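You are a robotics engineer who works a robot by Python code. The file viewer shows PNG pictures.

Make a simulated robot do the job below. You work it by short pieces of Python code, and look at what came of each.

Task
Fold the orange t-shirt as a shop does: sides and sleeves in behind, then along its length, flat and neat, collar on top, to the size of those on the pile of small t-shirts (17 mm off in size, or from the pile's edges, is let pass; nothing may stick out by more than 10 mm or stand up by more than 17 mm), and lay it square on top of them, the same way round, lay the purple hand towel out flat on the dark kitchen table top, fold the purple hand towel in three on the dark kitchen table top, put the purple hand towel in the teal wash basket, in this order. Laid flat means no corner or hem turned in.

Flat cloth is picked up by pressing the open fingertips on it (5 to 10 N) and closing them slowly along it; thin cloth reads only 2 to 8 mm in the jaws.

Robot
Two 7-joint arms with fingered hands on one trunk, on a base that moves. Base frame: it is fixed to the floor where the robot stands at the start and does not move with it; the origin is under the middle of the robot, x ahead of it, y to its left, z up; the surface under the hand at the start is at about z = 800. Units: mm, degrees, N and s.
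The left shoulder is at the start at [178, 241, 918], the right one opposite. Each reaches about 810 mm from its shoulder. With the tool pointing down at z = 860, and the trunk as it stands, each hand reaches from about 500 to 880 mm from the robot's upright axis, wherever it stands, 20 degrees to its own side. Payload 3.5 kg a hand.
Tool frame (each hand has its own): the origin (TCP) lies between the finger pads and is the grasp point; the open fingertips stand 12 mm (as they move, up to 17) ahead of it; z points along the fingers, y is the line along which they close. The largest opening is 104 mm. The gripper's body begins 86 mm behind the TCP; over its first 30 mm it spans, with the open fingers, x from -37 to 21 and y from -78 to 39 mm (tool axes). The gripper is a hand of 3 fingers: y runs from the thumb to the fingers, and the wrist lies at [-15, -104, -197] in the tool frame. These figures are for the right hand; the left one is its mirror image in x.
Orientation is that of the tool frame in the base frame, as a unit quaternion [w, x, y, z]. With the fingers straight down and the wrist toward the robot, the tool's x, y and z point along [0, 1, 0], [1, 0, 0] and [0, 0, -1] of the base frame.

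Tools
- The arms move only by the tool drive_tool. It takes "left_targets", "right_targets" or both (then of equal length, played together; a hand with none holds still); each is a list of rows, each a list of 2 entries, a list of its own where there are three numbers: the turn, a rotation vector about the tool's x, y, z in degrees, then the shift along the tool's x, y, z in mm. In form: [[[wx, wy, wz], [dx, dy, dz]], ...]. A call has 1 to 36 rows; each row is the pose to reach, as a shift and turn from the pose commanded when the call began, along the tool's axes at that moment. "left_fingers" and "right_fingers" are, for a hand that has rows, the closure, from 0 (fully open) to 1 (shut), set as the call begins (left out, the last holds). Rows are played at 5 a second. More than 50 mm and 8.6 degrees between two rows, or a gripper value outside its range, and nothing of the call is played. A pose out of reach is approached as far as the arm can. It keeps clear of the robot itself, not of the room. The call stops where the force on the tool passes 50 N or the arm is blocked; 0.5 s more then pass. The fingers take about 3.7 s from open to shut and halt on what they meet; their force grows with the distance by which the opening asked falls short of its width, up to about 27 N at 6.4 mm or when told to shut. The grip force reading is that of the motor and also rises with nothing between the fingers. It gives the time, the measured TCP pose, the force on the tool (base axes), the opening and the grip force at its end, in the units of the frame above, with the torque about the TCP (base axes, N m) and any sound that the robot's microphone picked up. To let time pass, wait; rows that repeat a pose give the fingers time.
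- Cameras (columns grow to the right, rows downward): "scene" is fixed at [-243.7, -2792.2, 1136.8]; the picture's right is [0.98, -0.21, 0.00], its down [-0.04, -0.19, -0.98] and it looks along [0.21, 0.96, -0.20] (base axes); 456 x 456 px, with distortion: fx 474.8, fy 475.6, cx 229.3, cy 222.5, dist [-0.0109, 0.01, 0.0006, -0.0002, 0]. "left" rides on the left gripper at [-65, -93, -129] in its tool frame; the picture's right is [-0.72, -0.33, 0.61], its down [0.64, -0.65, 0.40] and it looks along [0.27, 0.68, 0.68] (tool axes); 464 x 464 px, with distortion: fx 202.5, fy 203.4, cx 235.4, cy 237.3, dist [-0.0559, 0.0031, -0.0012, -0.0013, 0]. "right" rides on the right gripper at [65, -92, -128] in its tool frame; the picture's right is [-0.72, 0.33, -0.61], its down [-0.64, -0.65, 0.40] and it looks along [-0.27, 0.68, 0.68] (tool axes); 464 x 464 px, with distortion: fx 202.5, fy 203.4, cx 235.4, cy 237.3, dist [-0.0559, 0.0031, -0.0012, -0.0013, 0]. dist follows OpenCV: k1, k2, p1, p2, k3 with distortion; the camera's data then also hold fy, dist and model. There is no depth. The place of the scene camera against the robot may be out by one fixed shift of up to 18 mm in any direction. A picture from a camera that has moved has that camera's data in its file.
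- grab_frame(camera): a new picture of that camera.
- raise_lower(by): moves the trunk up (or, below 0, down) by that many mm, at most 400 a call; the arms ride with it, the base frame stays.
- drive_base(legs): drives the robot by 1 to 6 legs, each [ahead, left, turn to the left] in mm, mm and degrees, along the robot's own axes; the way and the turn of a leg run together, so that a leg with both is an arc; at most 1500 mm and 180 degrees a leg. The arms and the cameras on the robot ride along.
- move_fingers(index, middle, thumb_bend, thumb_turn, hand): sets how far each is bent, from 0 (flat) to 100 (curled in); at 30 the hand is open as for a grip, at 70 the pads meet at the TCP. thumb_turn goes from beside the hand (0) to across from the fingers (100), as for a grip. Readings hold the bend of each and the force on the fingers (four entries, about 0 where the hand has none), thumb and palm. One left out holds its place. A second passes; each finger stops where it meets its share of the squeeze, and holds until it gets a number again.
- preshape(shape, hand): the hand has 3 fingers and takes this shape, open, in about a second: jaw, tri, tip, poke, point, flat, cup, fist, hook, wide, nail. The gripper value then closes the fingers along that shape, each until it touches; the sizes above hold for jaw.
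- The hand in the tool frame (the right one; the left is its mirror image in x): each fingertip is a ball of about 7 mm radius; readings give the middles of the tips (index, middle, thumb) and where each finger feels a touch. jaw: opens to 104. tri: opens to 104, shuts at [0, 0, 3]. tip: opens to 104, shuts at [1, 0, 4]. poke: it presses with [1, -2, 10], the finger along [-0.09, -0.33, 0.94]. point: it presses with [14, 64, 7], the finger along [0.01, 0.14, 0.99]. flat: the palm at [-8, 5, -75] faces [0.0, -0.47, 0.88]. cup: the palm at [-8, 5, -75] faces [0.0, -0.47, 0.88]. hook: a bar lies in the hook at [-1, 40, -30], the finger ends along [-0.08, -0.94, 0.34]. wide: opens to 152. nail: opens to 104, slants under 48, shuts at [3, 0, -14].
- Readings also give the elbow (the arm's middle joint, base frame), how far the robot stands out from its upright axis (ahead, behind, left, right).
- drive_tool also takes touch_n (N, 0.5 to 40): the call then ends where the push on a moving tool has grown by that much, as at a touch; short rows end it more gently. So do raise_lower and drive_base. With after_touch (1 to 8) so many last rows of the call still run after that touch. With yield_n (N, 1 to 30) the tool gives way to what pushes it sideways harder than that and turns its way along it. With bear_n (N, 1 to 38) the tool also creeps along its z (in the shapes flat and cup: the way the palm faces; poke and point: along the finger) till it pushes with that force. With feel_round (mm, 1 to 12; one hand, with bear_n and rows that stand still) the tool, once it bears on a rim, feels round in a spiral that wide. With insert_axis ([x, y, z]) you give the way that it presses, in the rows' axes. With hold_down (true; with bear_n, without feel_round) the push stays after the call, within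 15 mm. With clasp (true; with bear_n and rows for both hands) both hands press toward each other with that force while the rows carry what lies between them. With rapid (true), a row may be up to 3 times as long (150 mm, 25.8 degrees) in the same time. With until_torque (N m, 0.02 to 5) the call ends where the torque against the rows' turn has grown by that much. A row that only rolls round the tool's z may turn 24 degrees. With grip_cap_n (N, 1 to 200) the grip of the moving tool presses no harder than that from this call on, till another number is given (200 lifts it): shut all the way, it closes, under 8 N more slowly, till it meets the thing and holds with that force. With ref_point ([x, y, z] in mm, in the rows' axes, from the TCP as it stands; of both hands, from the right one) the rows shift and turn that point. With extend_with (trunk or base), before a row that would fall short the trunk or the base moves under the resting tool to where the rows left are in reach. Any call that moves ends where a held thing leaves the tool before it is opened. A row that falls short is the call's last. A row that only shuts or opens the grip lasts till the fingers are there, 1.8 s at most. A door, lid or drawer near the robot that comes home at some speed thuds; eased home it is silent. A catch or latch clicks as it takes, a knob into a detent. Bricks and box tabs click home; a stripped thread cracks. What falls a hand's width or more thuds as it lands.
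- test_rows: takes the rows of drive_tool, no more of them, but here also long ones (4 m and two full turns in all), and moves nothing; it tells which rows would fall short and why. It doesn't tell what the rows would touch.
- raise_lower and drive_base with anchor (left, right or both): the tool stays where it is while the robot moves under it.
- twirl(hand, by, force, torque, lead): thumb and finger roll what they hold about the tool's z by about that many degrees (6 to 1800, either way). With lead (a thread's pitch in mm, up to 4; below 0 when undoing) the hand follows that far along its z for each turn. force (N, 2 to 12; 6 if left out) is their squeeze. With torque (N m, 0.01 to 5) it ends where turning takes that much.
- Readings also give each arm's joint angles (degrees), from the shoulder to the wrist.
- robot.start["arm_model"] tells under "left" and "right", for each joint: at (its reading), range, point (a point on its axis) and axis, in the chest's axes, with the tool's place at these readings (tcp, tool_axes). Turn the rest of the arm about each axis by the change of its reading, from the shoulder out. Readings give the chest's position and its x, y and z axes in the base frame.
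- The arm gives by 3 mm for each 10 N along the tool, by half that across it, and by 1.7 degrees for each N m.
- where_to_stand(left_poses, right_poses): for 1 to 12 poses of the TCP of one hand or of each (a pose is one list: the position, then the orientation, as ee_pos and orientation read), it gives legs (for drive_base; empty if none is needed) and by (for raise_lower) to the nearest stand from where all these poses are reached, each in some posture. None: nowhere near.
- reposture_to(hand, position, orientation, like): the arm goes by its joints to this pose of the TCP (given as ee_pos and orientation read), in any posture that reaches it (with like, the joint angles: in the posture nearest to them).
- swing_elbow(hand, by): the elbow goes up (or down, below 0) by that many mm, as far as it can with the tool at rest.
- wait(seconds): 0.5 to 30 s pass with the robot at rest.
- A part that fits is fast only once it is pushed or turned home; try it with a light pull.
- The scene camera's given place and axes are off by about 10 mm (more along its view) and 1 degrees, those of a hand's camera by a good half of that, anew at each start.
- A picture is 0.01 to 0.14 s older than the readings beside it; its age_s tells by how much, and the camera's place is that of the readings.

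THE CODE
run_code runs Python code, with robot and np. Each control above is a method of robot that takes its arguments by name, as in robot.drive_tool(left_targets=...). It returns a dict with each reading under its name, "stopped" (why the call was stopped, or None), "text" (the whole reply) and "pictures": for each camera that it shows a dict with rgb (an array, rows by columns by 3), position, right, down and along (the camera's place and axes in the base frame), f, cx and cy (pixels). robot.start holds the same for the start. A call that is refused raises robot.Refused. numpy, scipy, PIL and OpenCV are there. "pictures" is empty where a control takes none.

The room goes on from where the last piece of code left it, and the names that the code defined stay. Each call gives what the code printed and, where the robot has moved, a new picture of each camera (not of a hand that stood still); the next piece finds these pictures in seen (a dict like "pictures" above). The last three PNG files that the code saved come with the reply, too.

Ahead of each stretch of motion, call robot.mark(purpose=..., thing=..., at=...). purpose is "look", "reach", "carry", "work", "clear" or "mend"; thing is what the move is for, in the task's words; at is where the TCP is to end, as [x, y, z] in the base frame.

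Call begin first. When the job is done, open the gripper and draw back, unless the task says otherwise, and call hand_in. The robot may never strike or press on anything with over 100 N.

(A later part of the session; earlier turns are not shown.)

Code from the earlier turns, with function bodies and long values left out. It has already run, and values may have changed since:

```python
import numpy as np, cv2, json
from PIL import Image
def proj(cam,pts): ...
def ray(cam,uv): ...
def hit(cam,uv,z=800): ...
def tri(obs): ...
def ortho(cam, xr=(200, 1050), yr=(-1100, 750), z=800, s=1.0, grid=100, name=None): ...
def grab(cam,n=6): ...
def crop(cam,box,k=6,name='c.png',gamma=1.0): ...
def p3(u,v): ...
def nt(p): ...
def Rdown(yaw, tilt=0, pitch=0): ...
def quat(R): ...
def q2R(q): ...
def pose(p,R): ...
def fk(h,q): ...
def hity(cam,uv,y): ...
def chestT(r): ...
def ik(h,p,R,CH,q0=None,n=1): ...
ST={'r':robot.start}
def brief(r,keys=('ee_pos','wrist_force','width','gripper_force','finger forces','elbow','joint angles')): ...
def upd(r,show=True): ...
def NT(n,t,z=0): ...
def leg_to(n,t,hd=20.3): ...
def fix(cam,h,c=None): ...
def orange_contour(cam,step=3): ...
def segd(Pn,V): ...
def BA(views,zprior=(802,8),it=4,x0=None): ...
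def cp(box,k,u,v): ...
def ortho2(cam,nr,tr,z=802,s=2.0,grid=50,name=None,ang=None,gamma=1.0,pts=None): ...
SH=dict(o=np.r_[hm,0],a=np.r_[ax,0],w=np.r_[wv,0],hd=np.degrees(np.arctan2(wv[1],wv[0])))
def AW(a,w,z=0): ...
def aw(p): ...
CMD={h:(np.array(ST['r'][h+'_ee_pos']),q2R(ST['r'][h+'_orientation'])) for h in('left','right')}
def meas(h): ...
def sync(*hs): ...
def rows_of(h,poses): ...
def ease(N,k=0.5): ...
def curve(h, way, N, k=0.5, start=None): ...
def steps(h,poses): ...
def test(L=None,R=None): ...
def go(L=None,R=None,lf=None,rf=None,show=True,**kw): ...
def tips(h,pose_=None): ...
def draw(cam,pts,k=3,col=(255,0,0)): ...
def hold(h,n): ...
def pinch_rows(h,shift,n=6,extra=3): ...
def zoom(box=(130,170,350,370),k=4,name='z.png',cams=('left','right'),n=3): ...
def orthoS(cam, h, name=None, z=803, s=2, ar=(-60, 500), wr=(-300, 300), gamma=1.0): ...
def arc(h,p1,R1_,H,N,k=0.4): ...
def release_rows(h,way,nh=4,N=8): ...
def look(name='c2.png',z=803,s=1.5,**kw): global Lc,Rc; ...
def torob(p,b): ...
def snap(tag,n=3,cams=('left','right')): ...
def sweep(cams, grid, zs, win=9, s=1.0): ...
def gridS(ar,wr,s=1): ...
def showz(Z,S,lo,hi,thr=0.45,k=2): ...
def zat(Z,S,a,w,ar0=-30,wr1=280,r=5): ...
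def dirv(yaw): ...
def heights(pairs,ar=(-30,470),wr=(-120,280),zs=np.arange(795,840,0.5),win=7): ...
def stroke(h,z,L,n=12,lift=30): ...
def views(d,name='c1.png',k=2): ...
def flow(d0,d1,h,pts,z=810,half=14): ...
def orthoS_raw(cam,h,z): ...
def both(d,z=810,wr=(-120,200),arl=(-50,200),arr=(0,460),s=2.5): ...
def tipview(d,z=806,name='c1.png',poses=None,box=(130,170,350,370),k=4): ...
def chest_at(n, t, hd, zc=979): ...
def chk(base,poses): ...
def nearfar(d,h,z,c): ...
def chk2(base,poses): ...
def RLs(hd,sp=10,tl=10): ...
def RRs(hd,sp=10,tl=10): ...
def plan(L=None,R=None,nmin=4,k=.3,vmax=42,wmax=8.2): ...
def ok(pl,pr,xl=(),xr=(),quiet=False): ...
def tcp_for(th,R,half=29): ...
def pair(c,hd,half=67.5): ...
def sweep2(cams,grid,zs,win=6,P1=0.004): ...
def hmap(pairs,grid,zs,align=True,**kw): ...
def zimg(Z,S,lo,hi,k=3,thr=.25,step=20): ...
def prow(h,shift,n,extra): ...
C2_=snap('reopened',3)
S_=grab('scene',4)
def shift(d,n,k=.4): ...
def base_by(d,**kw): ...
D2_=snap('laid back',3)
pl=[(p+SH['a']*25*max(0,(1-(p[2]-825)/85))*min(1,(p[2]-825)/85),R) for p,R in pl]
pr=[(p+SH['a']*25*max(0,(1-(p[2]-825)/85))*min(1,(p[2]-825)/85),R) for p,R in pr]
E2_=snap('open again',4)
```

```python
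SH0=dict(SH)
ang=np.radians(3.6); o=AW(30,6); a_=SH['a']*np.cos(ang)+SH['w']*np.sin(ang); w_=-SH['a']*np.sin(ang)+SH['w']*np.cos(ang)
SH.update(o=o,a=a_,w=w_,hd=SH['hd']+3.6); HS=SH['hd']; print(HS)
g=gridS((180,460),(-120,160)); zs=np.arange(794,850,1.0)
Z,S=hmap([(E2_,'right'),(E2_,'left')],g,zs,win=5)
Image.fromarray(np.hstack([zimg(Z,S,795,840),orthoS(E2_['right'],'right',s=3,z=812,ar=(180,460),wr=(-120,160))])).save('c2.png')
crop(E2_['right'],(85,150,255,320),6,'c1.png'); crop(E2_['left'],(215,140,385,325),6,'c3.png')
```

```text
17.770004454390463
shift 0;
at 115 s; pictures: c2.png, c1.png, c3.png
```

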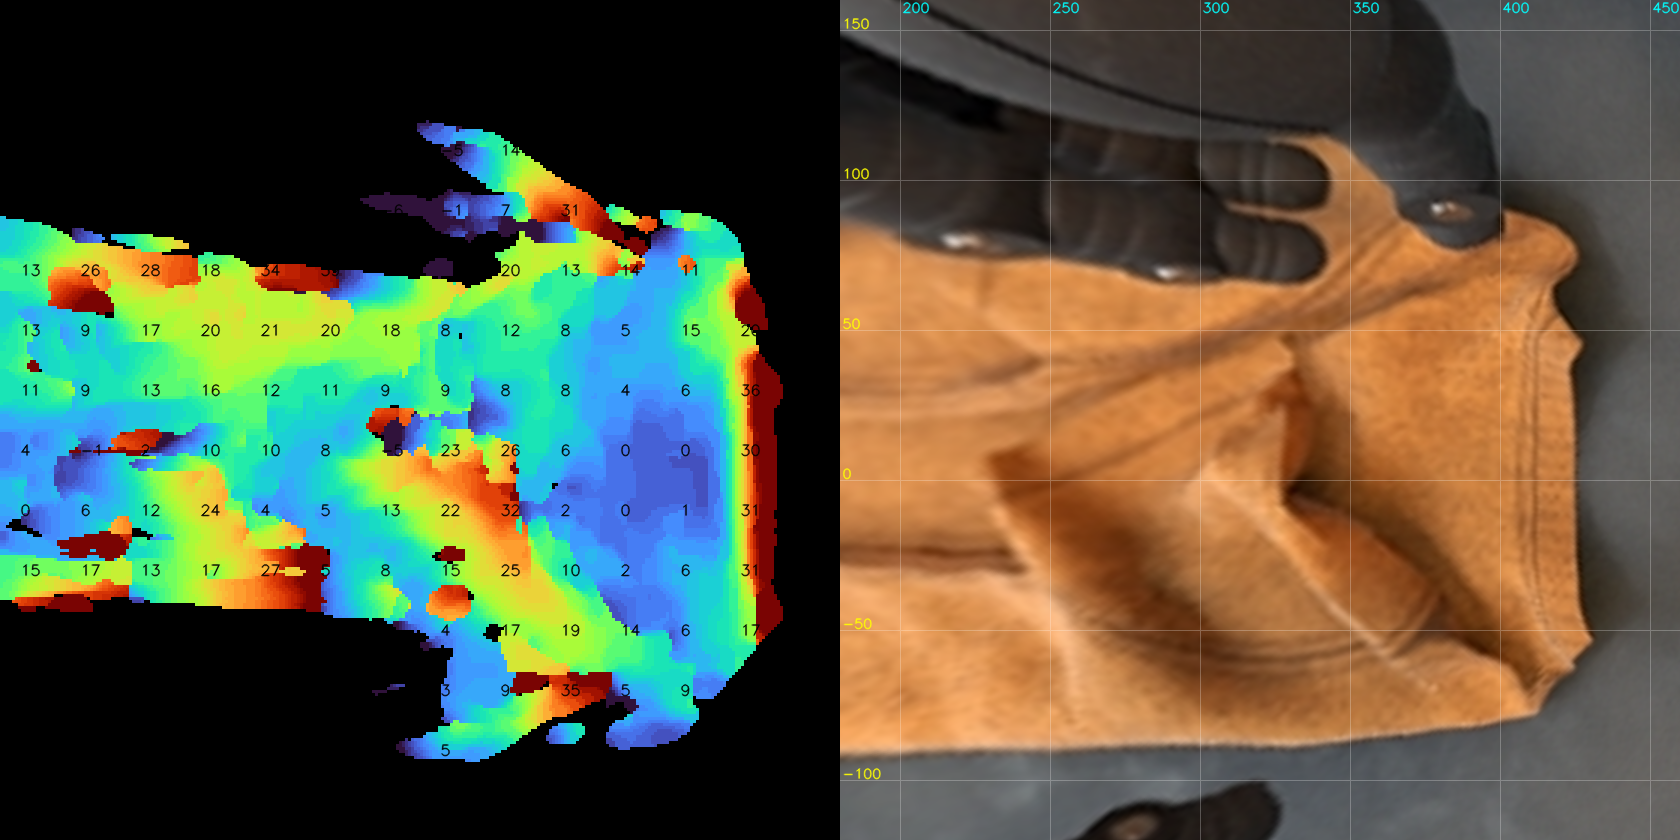

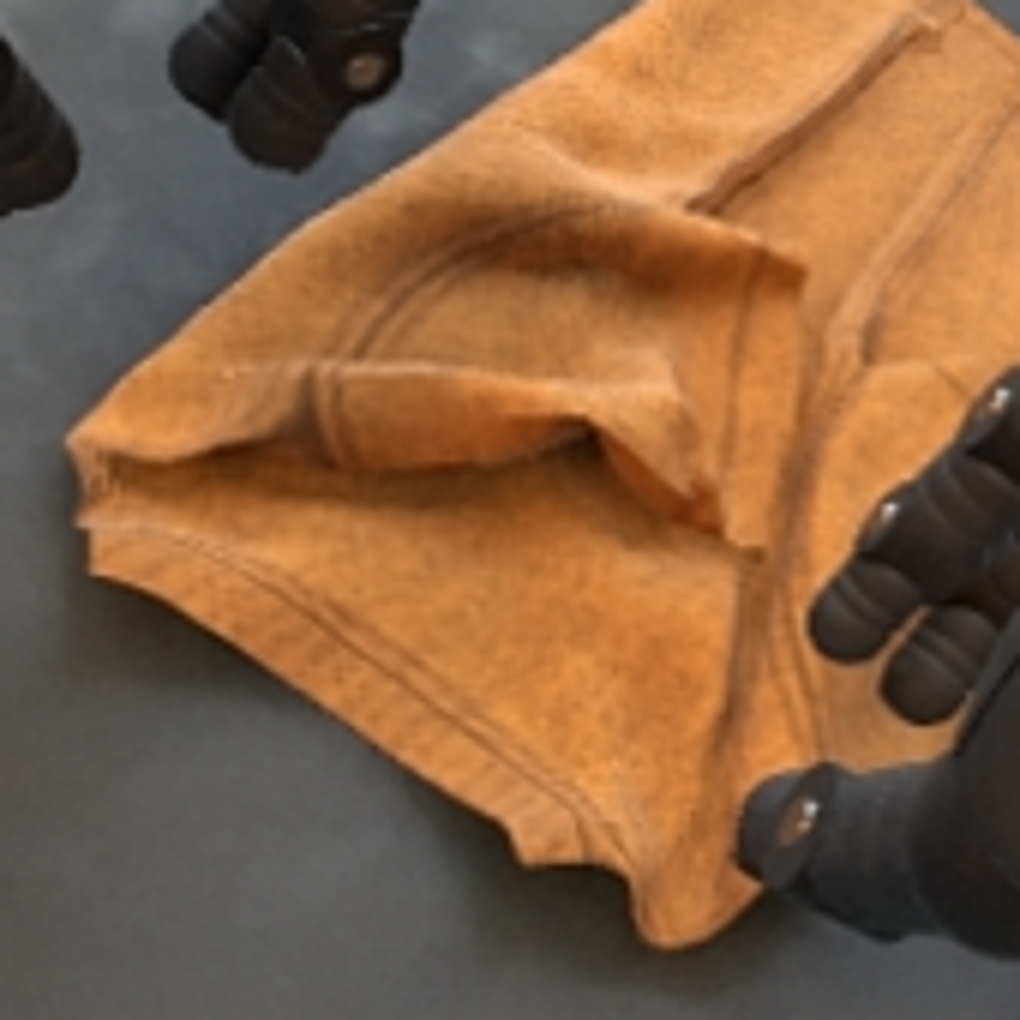

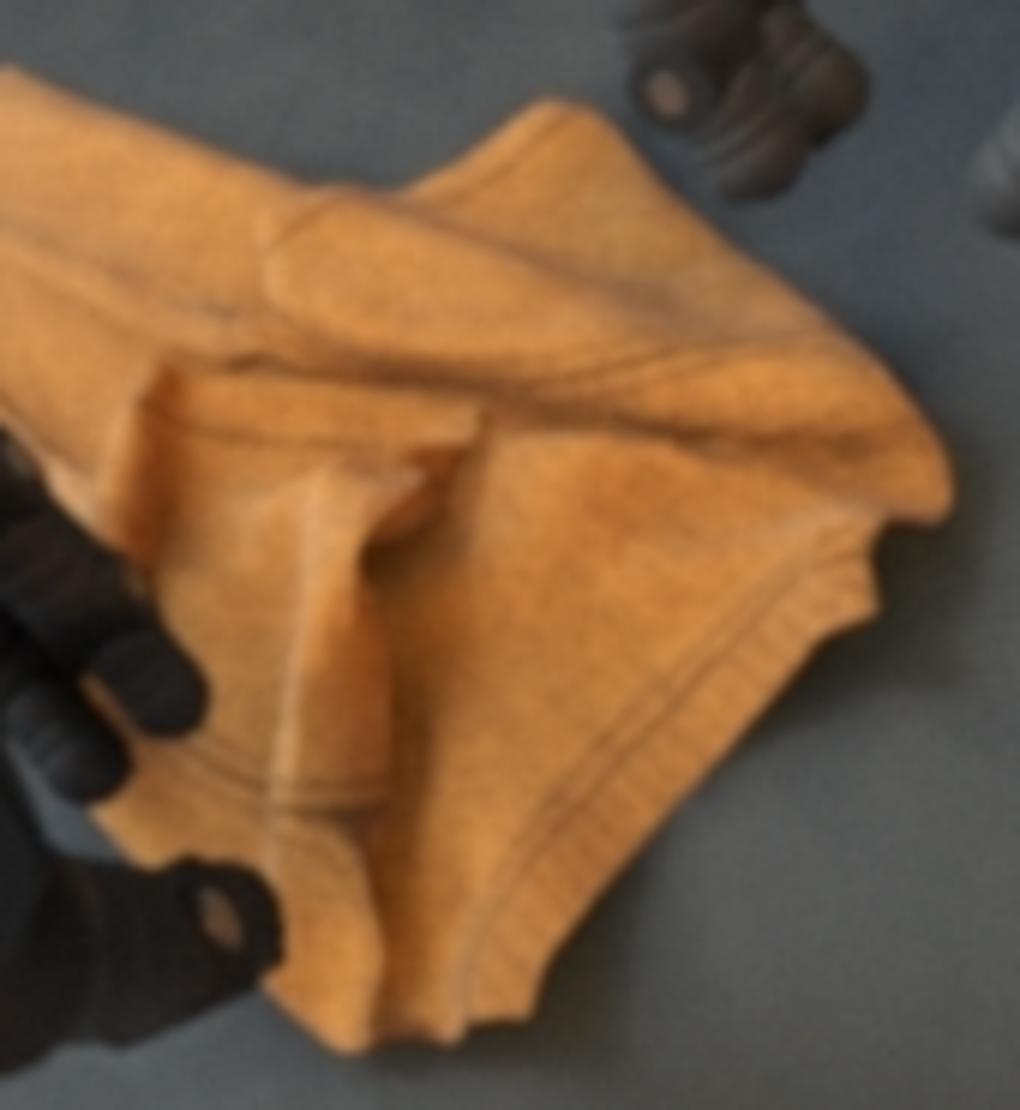

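```python
robot.mark(purpose='mend',thing='orange t-shirt',at=[float(v) for v in AW(275,125,815)])
r=upd(robot.drive_base(legs=[leg_to(98,-375,43)])); sync()
F2_=snap('sleeve stand',4)
for h in('left','right'): print(h,aw(meas(h)[0]))
RRc=Rdown(HS+64); RLc=Rdown(HS+5)
pl,pr=plan([(AW(290,-60,905),Rdown(HS+30)),(AW(290,-45,890),RLc)],[(AW(300,120,890),Rdown(HS+75)),(AW(274,118,865),RRc)])
xs=[(AW(268,120,812),RRc),(AW(330,185,860),Rdown(HS+80)),(AW(330,185,860),Rdown(HS+80)),(AW(330,185,860),Rdown(HS+80))]
xl=[pl[-1],pl[-1],(AW(315,22,817),RLc),(AW(322,55,825),RLc)]
if ok(pl,pr,xl,xs):
    r=go(pl,pr,lf=0.76,rf=0.76); sync()
    G2_=snap('sleeve hover',4); views(G2_)
    both(G2_,z=808,wr=(-110,180),arl=(180,460),arr=(180,460),s=3)
```

```text
stopped: None t 117.0 base [218.9, -313.5, 43.3] chest [316.2, -224.4, 980.1]
  left ee_pos [700.5, -33.9, 909.1] | wrist_force [0.1, -0.1, 0.4] | width 21.6 | gripper_force 0.1 | finger forces [0.0, 0.0, 0.0, 0.1, 0.0, 0.0] | elbow [429.0, 53.0, 1091.0] | joint angles [136.9, -17.0, -90.5, 73.0, 80.2, -105.7, 128.0]
  right ee_pos [836.9, -24.3, 909.8] | wrist_force [0.8, 0.8, -0.2] | width 21.2 | gripper_force 0.0 | finger forces [0.1, 0.1, 0.0, 0.0, 0.0, 0.0] | elbow [791.0, -359.0, 1029.0] | joint angles [125.2, 42.4, -87.3, 68.5, 122.1, -77.2, -28.9]
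left [325.5 -37.7 909.1]
right [358.   95.1 909.8]
every row is in reach
stopped: None t 119.3 base [219.3, -314.5, 43.0] chest [315.6, -224.3, 981.2]
  left ee_pos [682.9, -1.9, 890.0] | wrist_force [0.1, 0.1, 0.2] | width 25.6 | gripper_force 0.0 | finger forces [0.0, 0.1, 0.0, 0.1, 0.1, 0.0] | elbow [375.0, 159.0, 1071.0] | joint angles [130.3, 5.1, -88.1, 95.8, 73.2, -80.2, 73.8]
  right ee_pos [832.7, 62.9, 864.8] | wrist_force [0.8, -0.2, -0.2] | width 24.0 | gripper_force 0.1 | finger forces [0.1, 0.0, 0.0, 0.0, 0.1, 0.0] | elbow [781.0, -316.0, 1041.0] | joint angles [127.3, 34.0, -98.6, 76.5, 100.0, -56.4, 4.0]
at 119 s; pictures: scene, right, left, c1.png, c2.png
```

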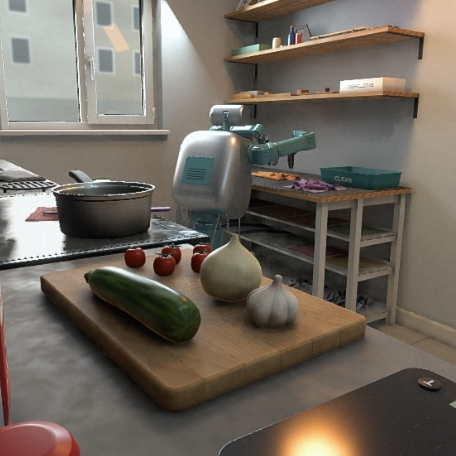

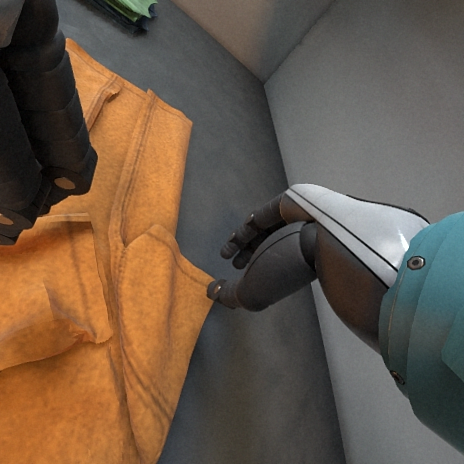

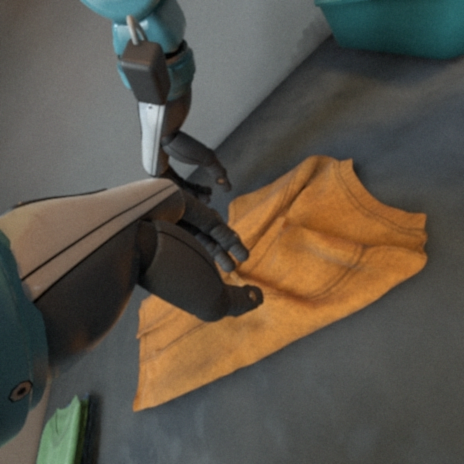

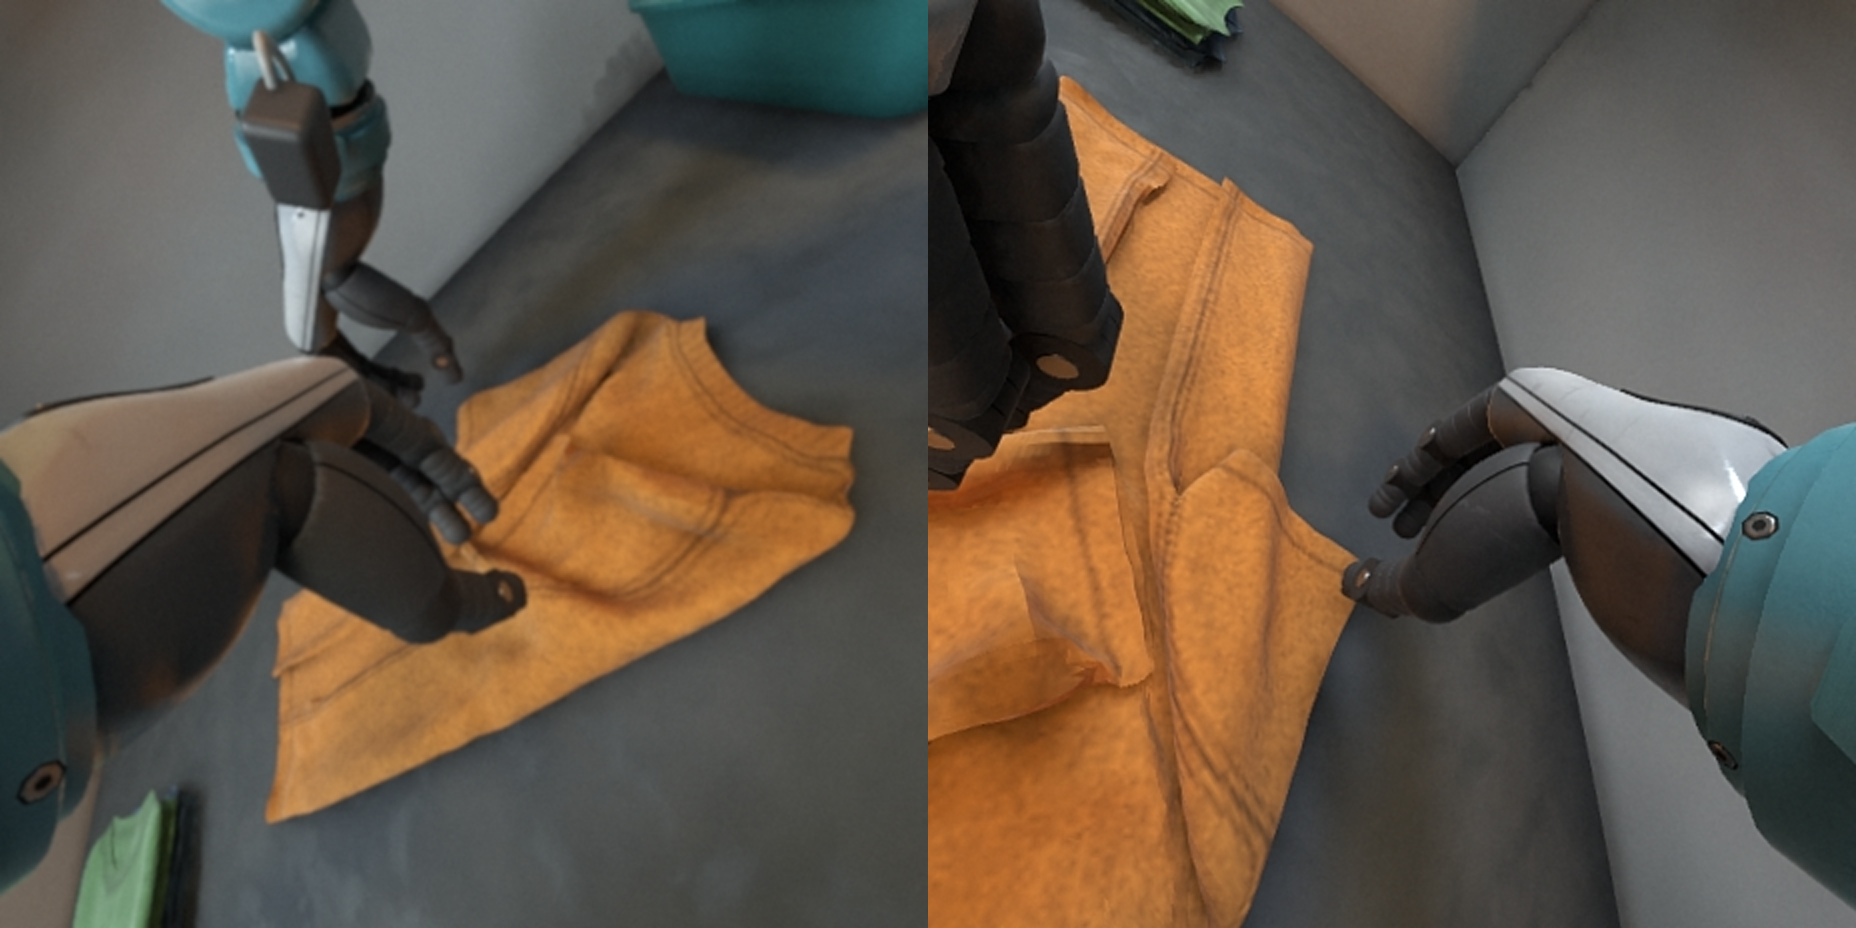

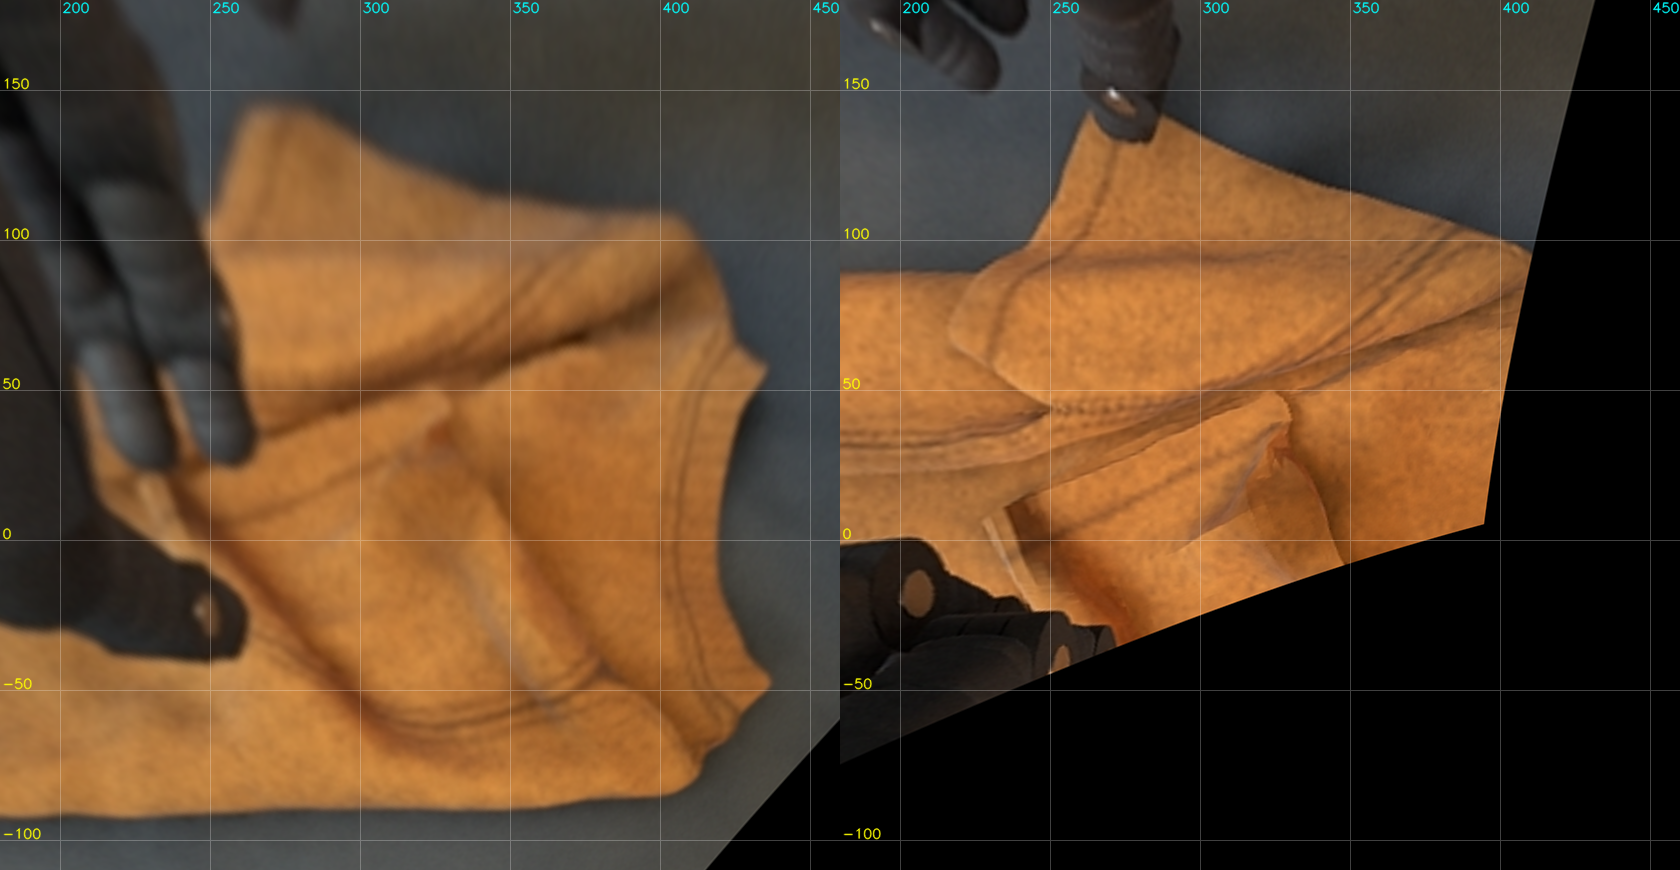

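```python
import inspect
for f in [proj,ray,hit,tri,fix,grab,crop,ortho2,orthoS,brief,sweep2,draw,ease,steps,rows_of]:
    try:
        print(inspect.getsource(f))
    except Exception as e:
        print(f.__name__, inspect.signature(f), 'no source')
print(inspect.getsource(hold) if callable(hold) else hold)
d=snap('resume')
views(d)
both(d,z=808,wr=(-140,200),arl=(100,460),arr=(100,460),s=2.5)
print(aw(meas('left')[0]),aw(meas('right')[0]))
```

```text
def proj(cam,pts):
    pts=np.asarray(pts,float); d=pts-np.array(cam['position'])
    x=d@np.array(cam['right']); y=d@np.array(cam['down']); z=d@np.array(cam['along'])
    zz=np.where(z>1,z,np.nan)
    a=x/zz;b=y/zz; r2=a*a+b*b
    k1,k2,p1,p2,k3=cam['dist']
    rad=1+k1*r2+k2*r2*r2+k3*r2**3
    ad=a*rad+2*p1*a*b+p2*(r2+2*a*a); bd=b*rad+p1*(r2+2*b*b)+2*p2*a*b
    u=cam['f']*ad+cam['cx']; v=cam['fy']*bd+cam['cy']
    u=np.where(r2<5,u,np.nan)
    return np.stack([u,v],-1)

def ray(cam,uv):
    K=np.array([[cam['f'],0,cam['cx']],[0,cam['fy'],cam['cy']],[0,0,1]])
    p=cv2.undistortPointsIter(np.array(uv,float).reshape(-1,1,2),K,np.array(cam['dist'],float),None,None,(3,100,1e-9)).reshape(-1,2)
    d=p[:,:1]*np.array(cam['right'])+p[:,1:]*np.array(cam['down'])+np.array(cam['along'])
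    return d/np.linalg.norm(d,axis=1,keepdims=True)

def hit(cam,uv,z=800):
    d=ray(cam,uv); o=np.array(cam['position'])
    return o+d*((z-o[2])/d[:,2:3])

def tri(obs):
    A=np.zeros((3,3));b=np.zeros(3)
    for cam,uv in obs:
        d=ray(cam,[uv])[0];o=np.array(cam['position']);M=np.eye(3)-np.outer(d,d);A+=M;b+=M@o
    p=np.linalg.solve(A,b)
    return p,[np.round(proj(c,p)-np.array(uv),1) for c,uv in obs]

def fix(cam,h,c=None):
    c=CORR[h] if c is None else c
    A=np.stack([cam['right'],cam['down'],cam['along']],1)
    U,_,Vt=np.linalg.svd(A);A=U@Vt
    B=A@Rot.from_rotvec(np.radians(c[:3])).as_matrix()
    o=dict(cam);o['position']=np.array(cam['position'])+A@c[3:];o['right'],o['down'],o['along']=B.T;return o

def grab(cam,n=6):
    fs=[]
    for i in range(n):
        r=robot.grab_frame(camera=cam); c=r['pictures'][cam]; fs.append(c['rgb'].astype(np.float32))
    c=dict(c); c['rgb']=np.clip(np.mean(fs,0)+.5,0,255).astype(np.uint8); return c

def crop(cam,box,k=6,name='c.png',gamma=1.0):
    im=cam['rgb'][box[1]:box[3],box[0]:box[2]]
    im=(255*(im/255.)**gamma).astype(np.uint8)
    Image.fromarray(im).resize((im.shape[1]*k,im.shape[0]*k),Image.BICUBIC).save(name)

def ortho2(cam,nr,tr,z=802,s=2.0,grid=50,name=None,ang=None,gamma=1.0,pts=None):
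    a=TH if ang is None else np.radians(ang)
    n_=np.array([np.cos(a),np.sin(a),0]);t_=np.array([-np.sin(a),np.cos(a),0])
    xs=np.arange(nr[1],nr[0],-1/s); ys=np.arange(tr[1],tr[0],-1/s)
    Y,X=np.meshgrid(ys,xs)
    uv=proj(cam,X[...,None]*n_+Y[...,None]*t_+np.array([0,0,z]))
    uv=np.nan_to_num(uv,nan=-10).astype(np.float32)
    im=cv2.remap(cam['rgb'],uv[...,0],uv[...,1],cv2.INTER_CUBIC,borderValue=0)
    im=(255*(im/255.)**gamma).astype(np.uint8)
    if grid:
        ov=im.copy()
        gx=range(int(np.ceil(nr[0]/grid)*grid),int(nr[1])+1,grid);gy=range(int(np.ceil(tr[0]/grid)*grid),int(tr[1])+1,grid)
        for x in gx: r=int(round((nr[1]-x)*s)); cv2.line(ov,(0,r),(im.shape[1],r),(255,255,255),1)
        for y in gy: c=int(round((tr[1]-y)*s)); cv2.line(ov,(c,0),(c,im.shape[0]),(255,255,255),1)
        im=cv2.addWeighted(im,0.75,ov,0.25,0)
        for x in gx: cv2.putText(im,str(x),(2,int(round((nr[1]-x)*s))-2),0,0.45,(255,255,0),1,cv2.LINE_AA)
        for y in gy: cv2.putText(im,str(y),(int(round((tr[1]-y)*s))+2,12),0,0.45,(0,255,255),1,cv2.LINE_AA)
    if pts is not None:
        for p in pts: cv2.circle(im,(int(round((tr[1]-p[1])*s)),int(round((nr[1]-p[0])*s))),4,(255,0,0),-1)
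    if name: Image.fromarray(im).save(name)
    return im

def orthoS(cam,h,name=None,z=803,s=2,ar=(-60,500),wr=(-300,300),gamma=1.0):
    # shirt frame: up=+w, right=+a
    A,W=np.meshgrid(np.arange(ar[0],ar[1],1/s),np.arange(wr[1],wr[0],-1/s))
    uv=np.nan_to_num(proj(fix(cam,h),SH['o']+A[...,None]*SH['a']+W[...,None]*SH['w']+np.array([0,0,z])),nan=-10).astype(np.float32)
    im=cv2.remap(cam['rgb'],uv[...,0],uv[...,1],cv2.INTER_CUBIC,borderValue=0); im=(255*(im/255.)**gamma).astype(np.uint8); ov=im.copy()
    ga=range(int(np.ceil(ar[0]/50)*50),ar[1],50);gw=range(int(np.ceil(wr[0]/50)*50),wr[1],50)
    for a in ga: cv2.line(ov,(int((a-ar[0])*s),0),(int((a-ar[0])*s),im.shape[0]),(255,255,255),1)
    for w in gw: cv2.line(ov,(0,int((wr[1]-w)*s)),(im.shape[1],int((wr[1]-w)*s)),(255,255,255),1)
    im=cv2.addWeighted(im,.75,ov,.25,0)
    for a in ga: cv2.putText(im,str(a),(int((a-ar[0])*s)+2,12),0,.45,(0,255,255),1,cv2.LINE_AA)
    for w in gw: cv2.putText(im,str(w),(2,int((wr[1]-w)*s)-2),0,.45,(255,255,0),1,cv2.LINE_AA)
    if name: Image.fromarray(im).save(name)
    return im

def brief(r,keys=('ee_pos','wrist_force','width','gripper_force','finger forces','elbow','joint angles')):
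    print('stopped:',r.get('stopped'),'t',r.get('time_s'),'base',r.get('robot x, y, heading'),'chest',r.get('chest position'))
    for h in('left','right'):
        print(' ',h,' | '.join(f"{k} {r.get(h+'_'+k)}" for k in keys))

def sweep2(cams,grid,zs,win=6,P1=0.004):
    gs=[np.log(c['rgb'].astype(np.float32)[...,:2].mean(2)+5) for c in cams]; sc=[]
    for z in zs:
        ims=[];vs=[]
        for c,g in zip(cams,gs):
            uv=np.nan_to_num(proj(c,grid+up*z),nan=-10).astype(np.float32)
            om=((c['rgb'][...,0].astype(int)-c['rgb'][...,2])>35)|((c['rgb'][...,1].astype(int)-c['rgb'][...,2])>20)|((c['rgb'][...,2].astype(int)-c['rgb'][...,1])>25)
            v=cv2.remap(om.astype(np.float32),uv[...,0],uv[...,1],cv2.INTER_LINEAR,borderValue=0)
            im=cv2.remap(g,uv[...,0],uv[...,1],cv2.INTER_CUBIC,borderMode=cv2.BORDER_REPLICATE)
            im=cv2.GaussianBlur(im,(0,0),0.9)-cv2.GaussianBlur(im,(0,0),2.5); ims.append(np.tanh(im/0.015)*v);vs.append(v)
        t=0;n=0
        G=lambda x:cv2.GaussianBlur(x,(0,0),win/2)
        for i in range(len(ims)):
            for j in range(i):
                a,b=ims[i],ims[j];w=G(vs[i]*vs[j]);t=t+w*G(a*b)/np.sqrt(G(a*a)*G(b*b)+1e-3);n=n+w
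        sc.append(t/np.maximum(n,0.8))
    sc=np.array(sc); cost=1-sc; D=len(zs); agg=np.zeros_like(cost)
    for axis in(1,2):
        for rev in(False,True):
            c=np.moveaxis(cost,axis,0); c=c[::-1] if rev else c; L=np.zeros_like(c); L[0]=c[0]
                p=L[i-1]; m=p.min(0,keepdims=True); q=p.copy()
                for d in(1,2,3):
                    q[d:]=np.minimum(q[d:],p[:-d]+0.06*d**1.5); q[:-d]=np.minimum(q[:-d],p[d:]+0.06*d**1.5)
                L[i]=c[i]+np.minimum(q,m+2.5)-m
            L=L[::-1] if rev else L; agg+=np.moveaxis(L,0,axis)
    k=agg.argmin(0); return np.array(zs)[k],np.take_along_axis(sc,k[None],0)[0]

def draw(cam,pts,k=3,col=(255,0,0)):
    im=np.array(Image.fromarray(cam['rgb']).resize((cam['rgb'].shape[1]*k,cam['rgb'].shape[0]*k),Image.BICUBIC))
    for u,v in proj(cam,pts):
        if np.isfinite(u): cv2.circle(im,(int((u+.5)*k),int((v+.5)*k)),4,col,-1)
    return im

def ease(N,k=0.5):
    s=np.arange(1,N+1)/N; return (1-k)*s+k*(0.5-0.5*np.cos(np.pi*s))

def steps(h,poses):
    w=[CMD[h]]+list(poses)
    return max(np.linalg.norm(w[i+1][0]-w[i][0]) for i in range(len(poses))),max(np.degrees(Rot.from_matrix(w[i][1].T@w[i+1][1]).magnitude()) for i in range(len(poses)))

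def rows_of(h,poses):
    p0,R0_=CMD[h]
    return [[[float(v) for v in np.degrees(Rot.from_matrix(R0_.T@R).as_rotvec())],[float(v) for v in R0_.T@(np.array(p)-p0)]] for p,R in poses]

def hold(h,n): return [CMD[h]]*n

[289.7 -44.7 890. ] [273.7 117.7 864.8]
at 119 s; pictures: c1.png, c2.png
```

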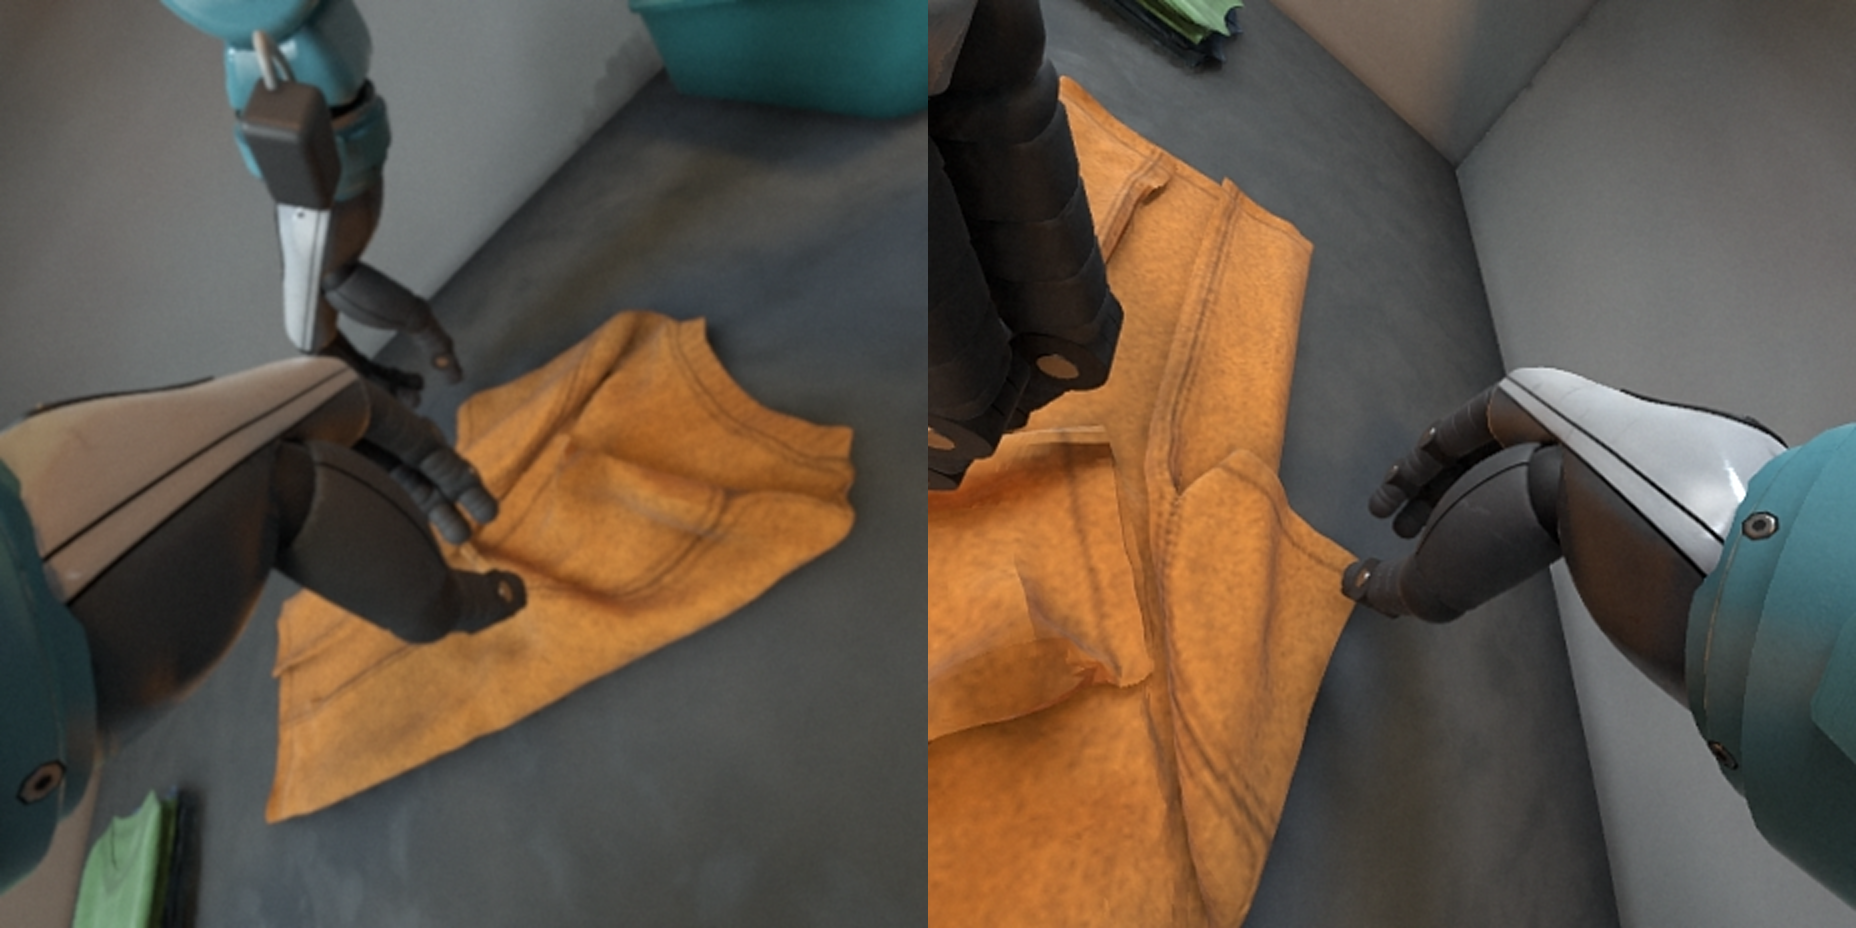

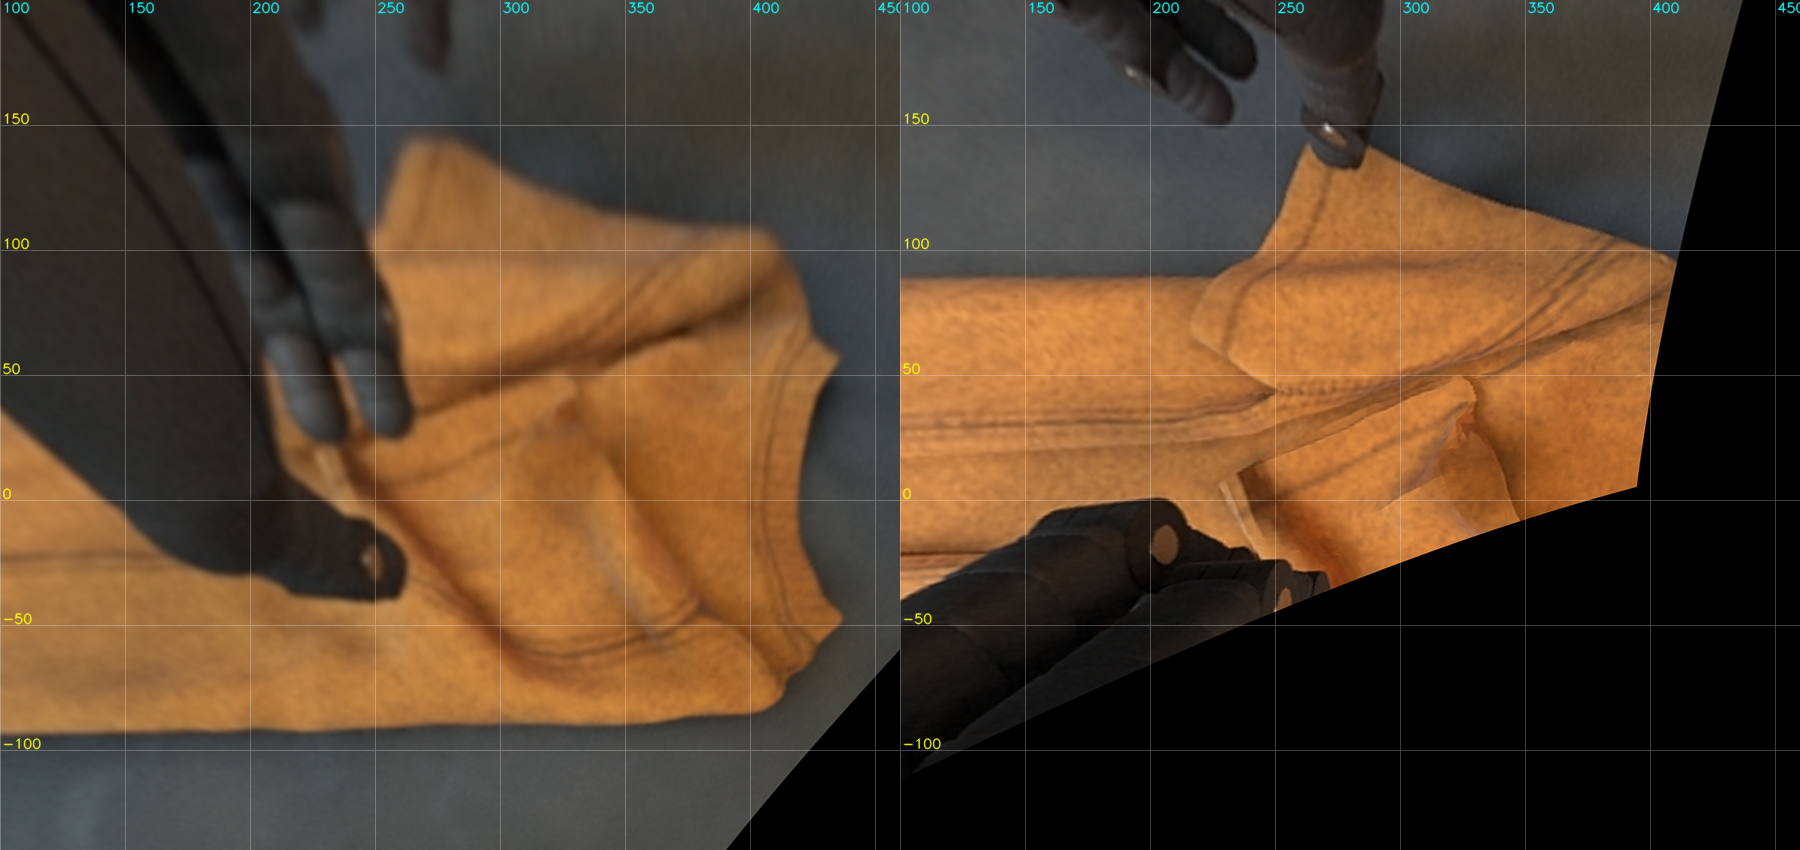

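```python
HS=SH['hd']
robot.mark(purpose='mend',thing='far sleeve of the orange t-shirt',at=AW(268,120,815).tolist())
_,pr=plan(R=[(AW(268.5,120.5,817),Rdown(HS+64))],nmin=4)
go(R=pr,show=False)
r=go(R=hold('right',3),bear_n=6,show=False); print(aw(meas('right')[0]),r['right_wrist_force'])
r=go(R=prow('right',-11,5,3),rf=1,bear_n=6); print(aw(meas('right')[0]))
d=snap('pinch far cuff'); views(d)
```

```text
[268.4 120.5 813.1] [-0.3, -0.3, 4.9]
stopped: None t 123.4 base [219.2, -314.6, 43.0] chest [315.1, -224.7, 981.3]
  left ee_pos [682.5, -2.3, 890.5] | wrist_force [0.1, 0.8, 0.3] | width 25.6 | gripper_force 0.1 | finger forces [0.1, 0.0, 0.0, 0.0, 0.0, 0.1] | elbow [375.0, 159.0, 1070.0] | joint angles [130.2, 5.2, -88.0, 95.9, 73.2, -80.0, 73.2]
  right ee_pos [831.7, 57.8, 813.3] | wrist_force [-1.3, -0.6, 5.2] | width 0.0 | gripper_force 27.3 | finger forces [0.0, 0.0, 0.0, 0.0, 0.0, 0.0] | elbow [787.0, -323.0, 1015.0] | joint angles [122.0, 36.1, -99.4, 80.2, 95.0, -51.3, 6.2]
[278.3 115.2 813.3]
at 124 s; pictures: scene, right, c1.png
```

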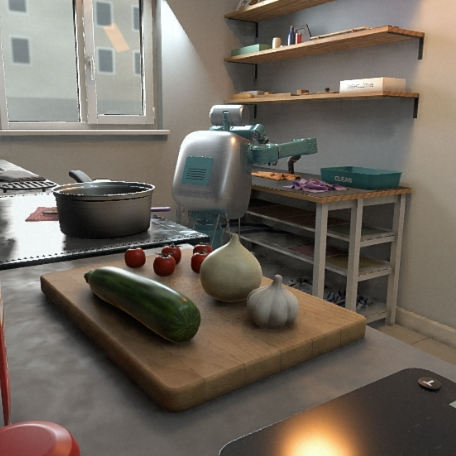

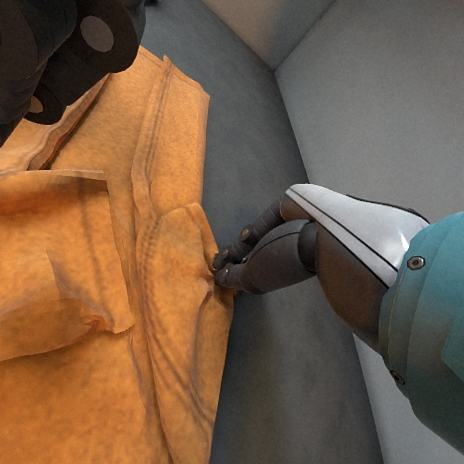

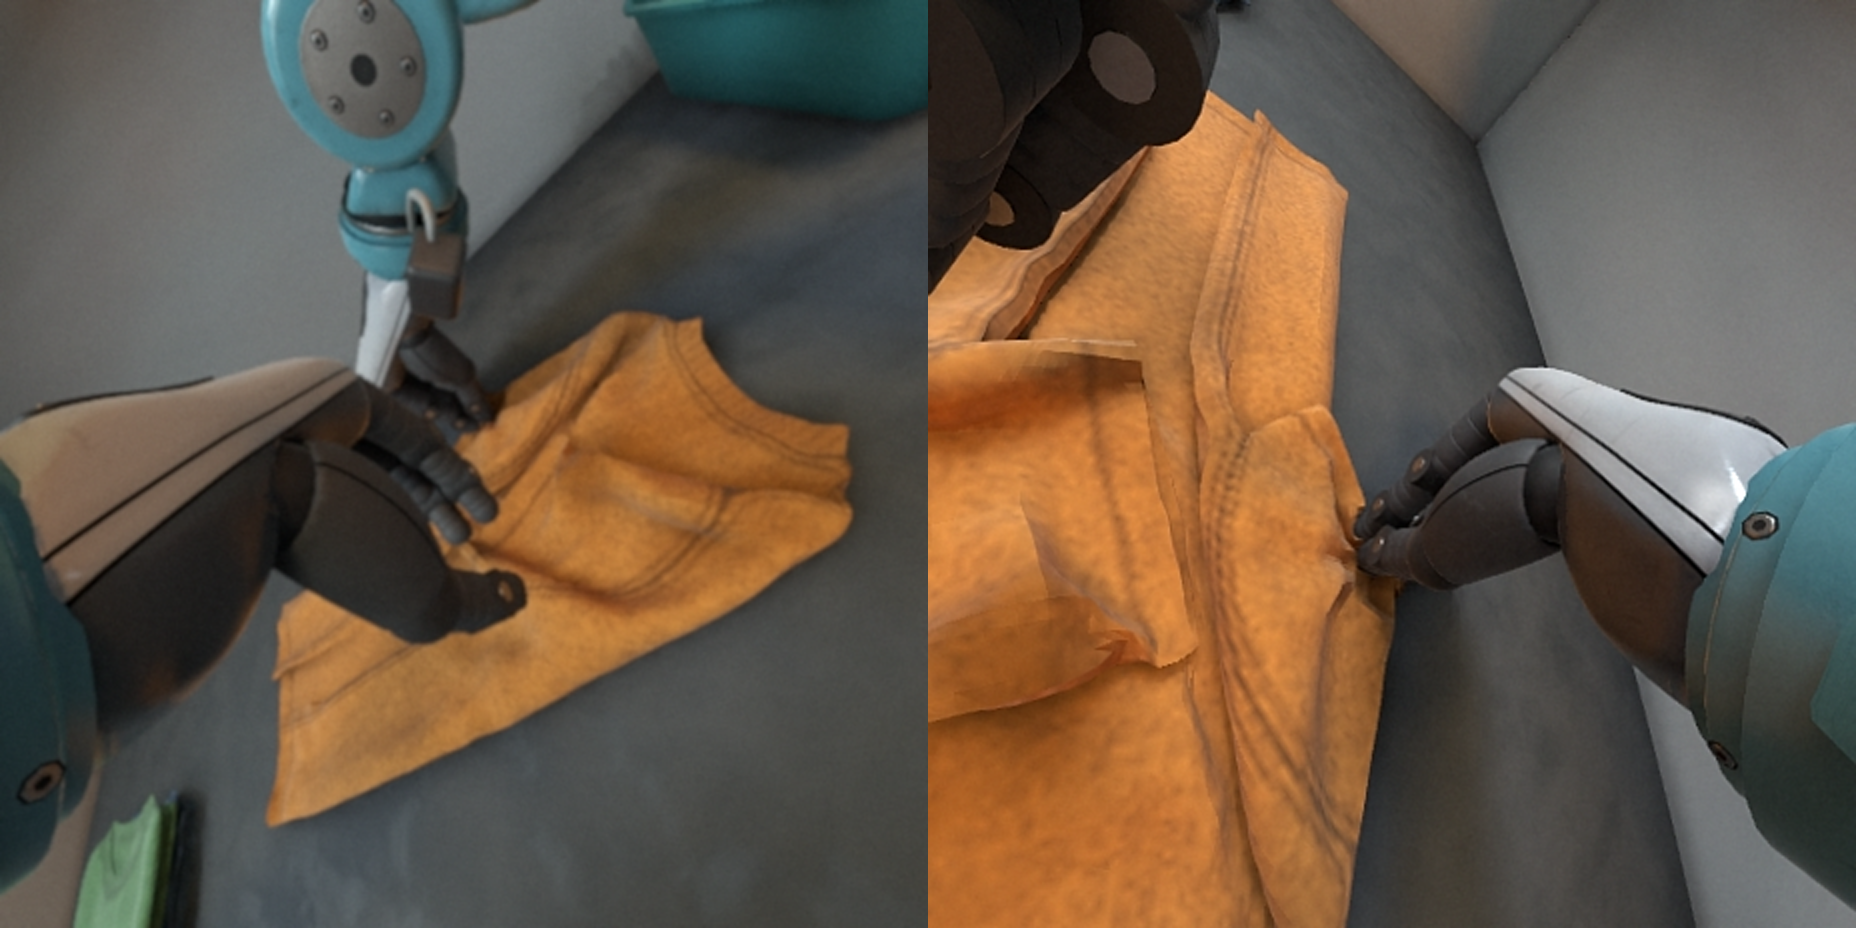

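```python
robot.mark(purpose='mend',thing='sleeves of the orange t-shirt',at=AW(322,168,865).tolist())
pl,pr=plan(L=[(AW(296,-32,885),Rdown(HS+5)),(AW(308,5,860),Rdown(HS+5))],R=[(AW(286,124,835),Rdown(HS+67)),(AW(322,168,865),Rdown(HS+80))],nmin=7)
if ok(pl,pr,quiet=True):
    go(L=pl,R=pr); sync('right')
d=snap('far flap open'); views(d)
both(d,z=808,wr=(-140,200),arl=(100,460),arr=(100,460),s=2.5)
print(aw(meas('left')[0]),aw(meas('right')[0]))
```

```text
stopped: None t 125.6 base [219.3, -314.5, 43.0] chest [315.6, -224.3, 981.2]
  left ee_pos [735.7, -4.7, 860.5] | wrist_force [-0.2, 0.9, -0.3] | width 25.6 | gripper_force 0.2 | finger forces [0.0, 0.1, 0.1, 0.0, 0.0, 0.0] | elbow [406.0, 132.0, 1046.0] | joint angles [125.7, -2.7, -90.3, 81.5, 70.2, -75.5, 67.8]
  right ee_pos [895.3, 32.5, 861.9] | wrist_force [0.5, 0.3, -0.5] | width 0.0 | gripper_force 26.8 | finger forces [0.0, 0.0, 0.0, 0.0, 0.1, 0.0] | elbow [784.0, -308.0, 1012.0] | joint angles [119.7, 33.1, -87.4, 55.1, 111.8, -68.0, -34.8]
[308.5   4.7 860.5] [321.8 168.1 861.9]
at 127 s; pictures: scene, right, left, c1.png, c2.png
```

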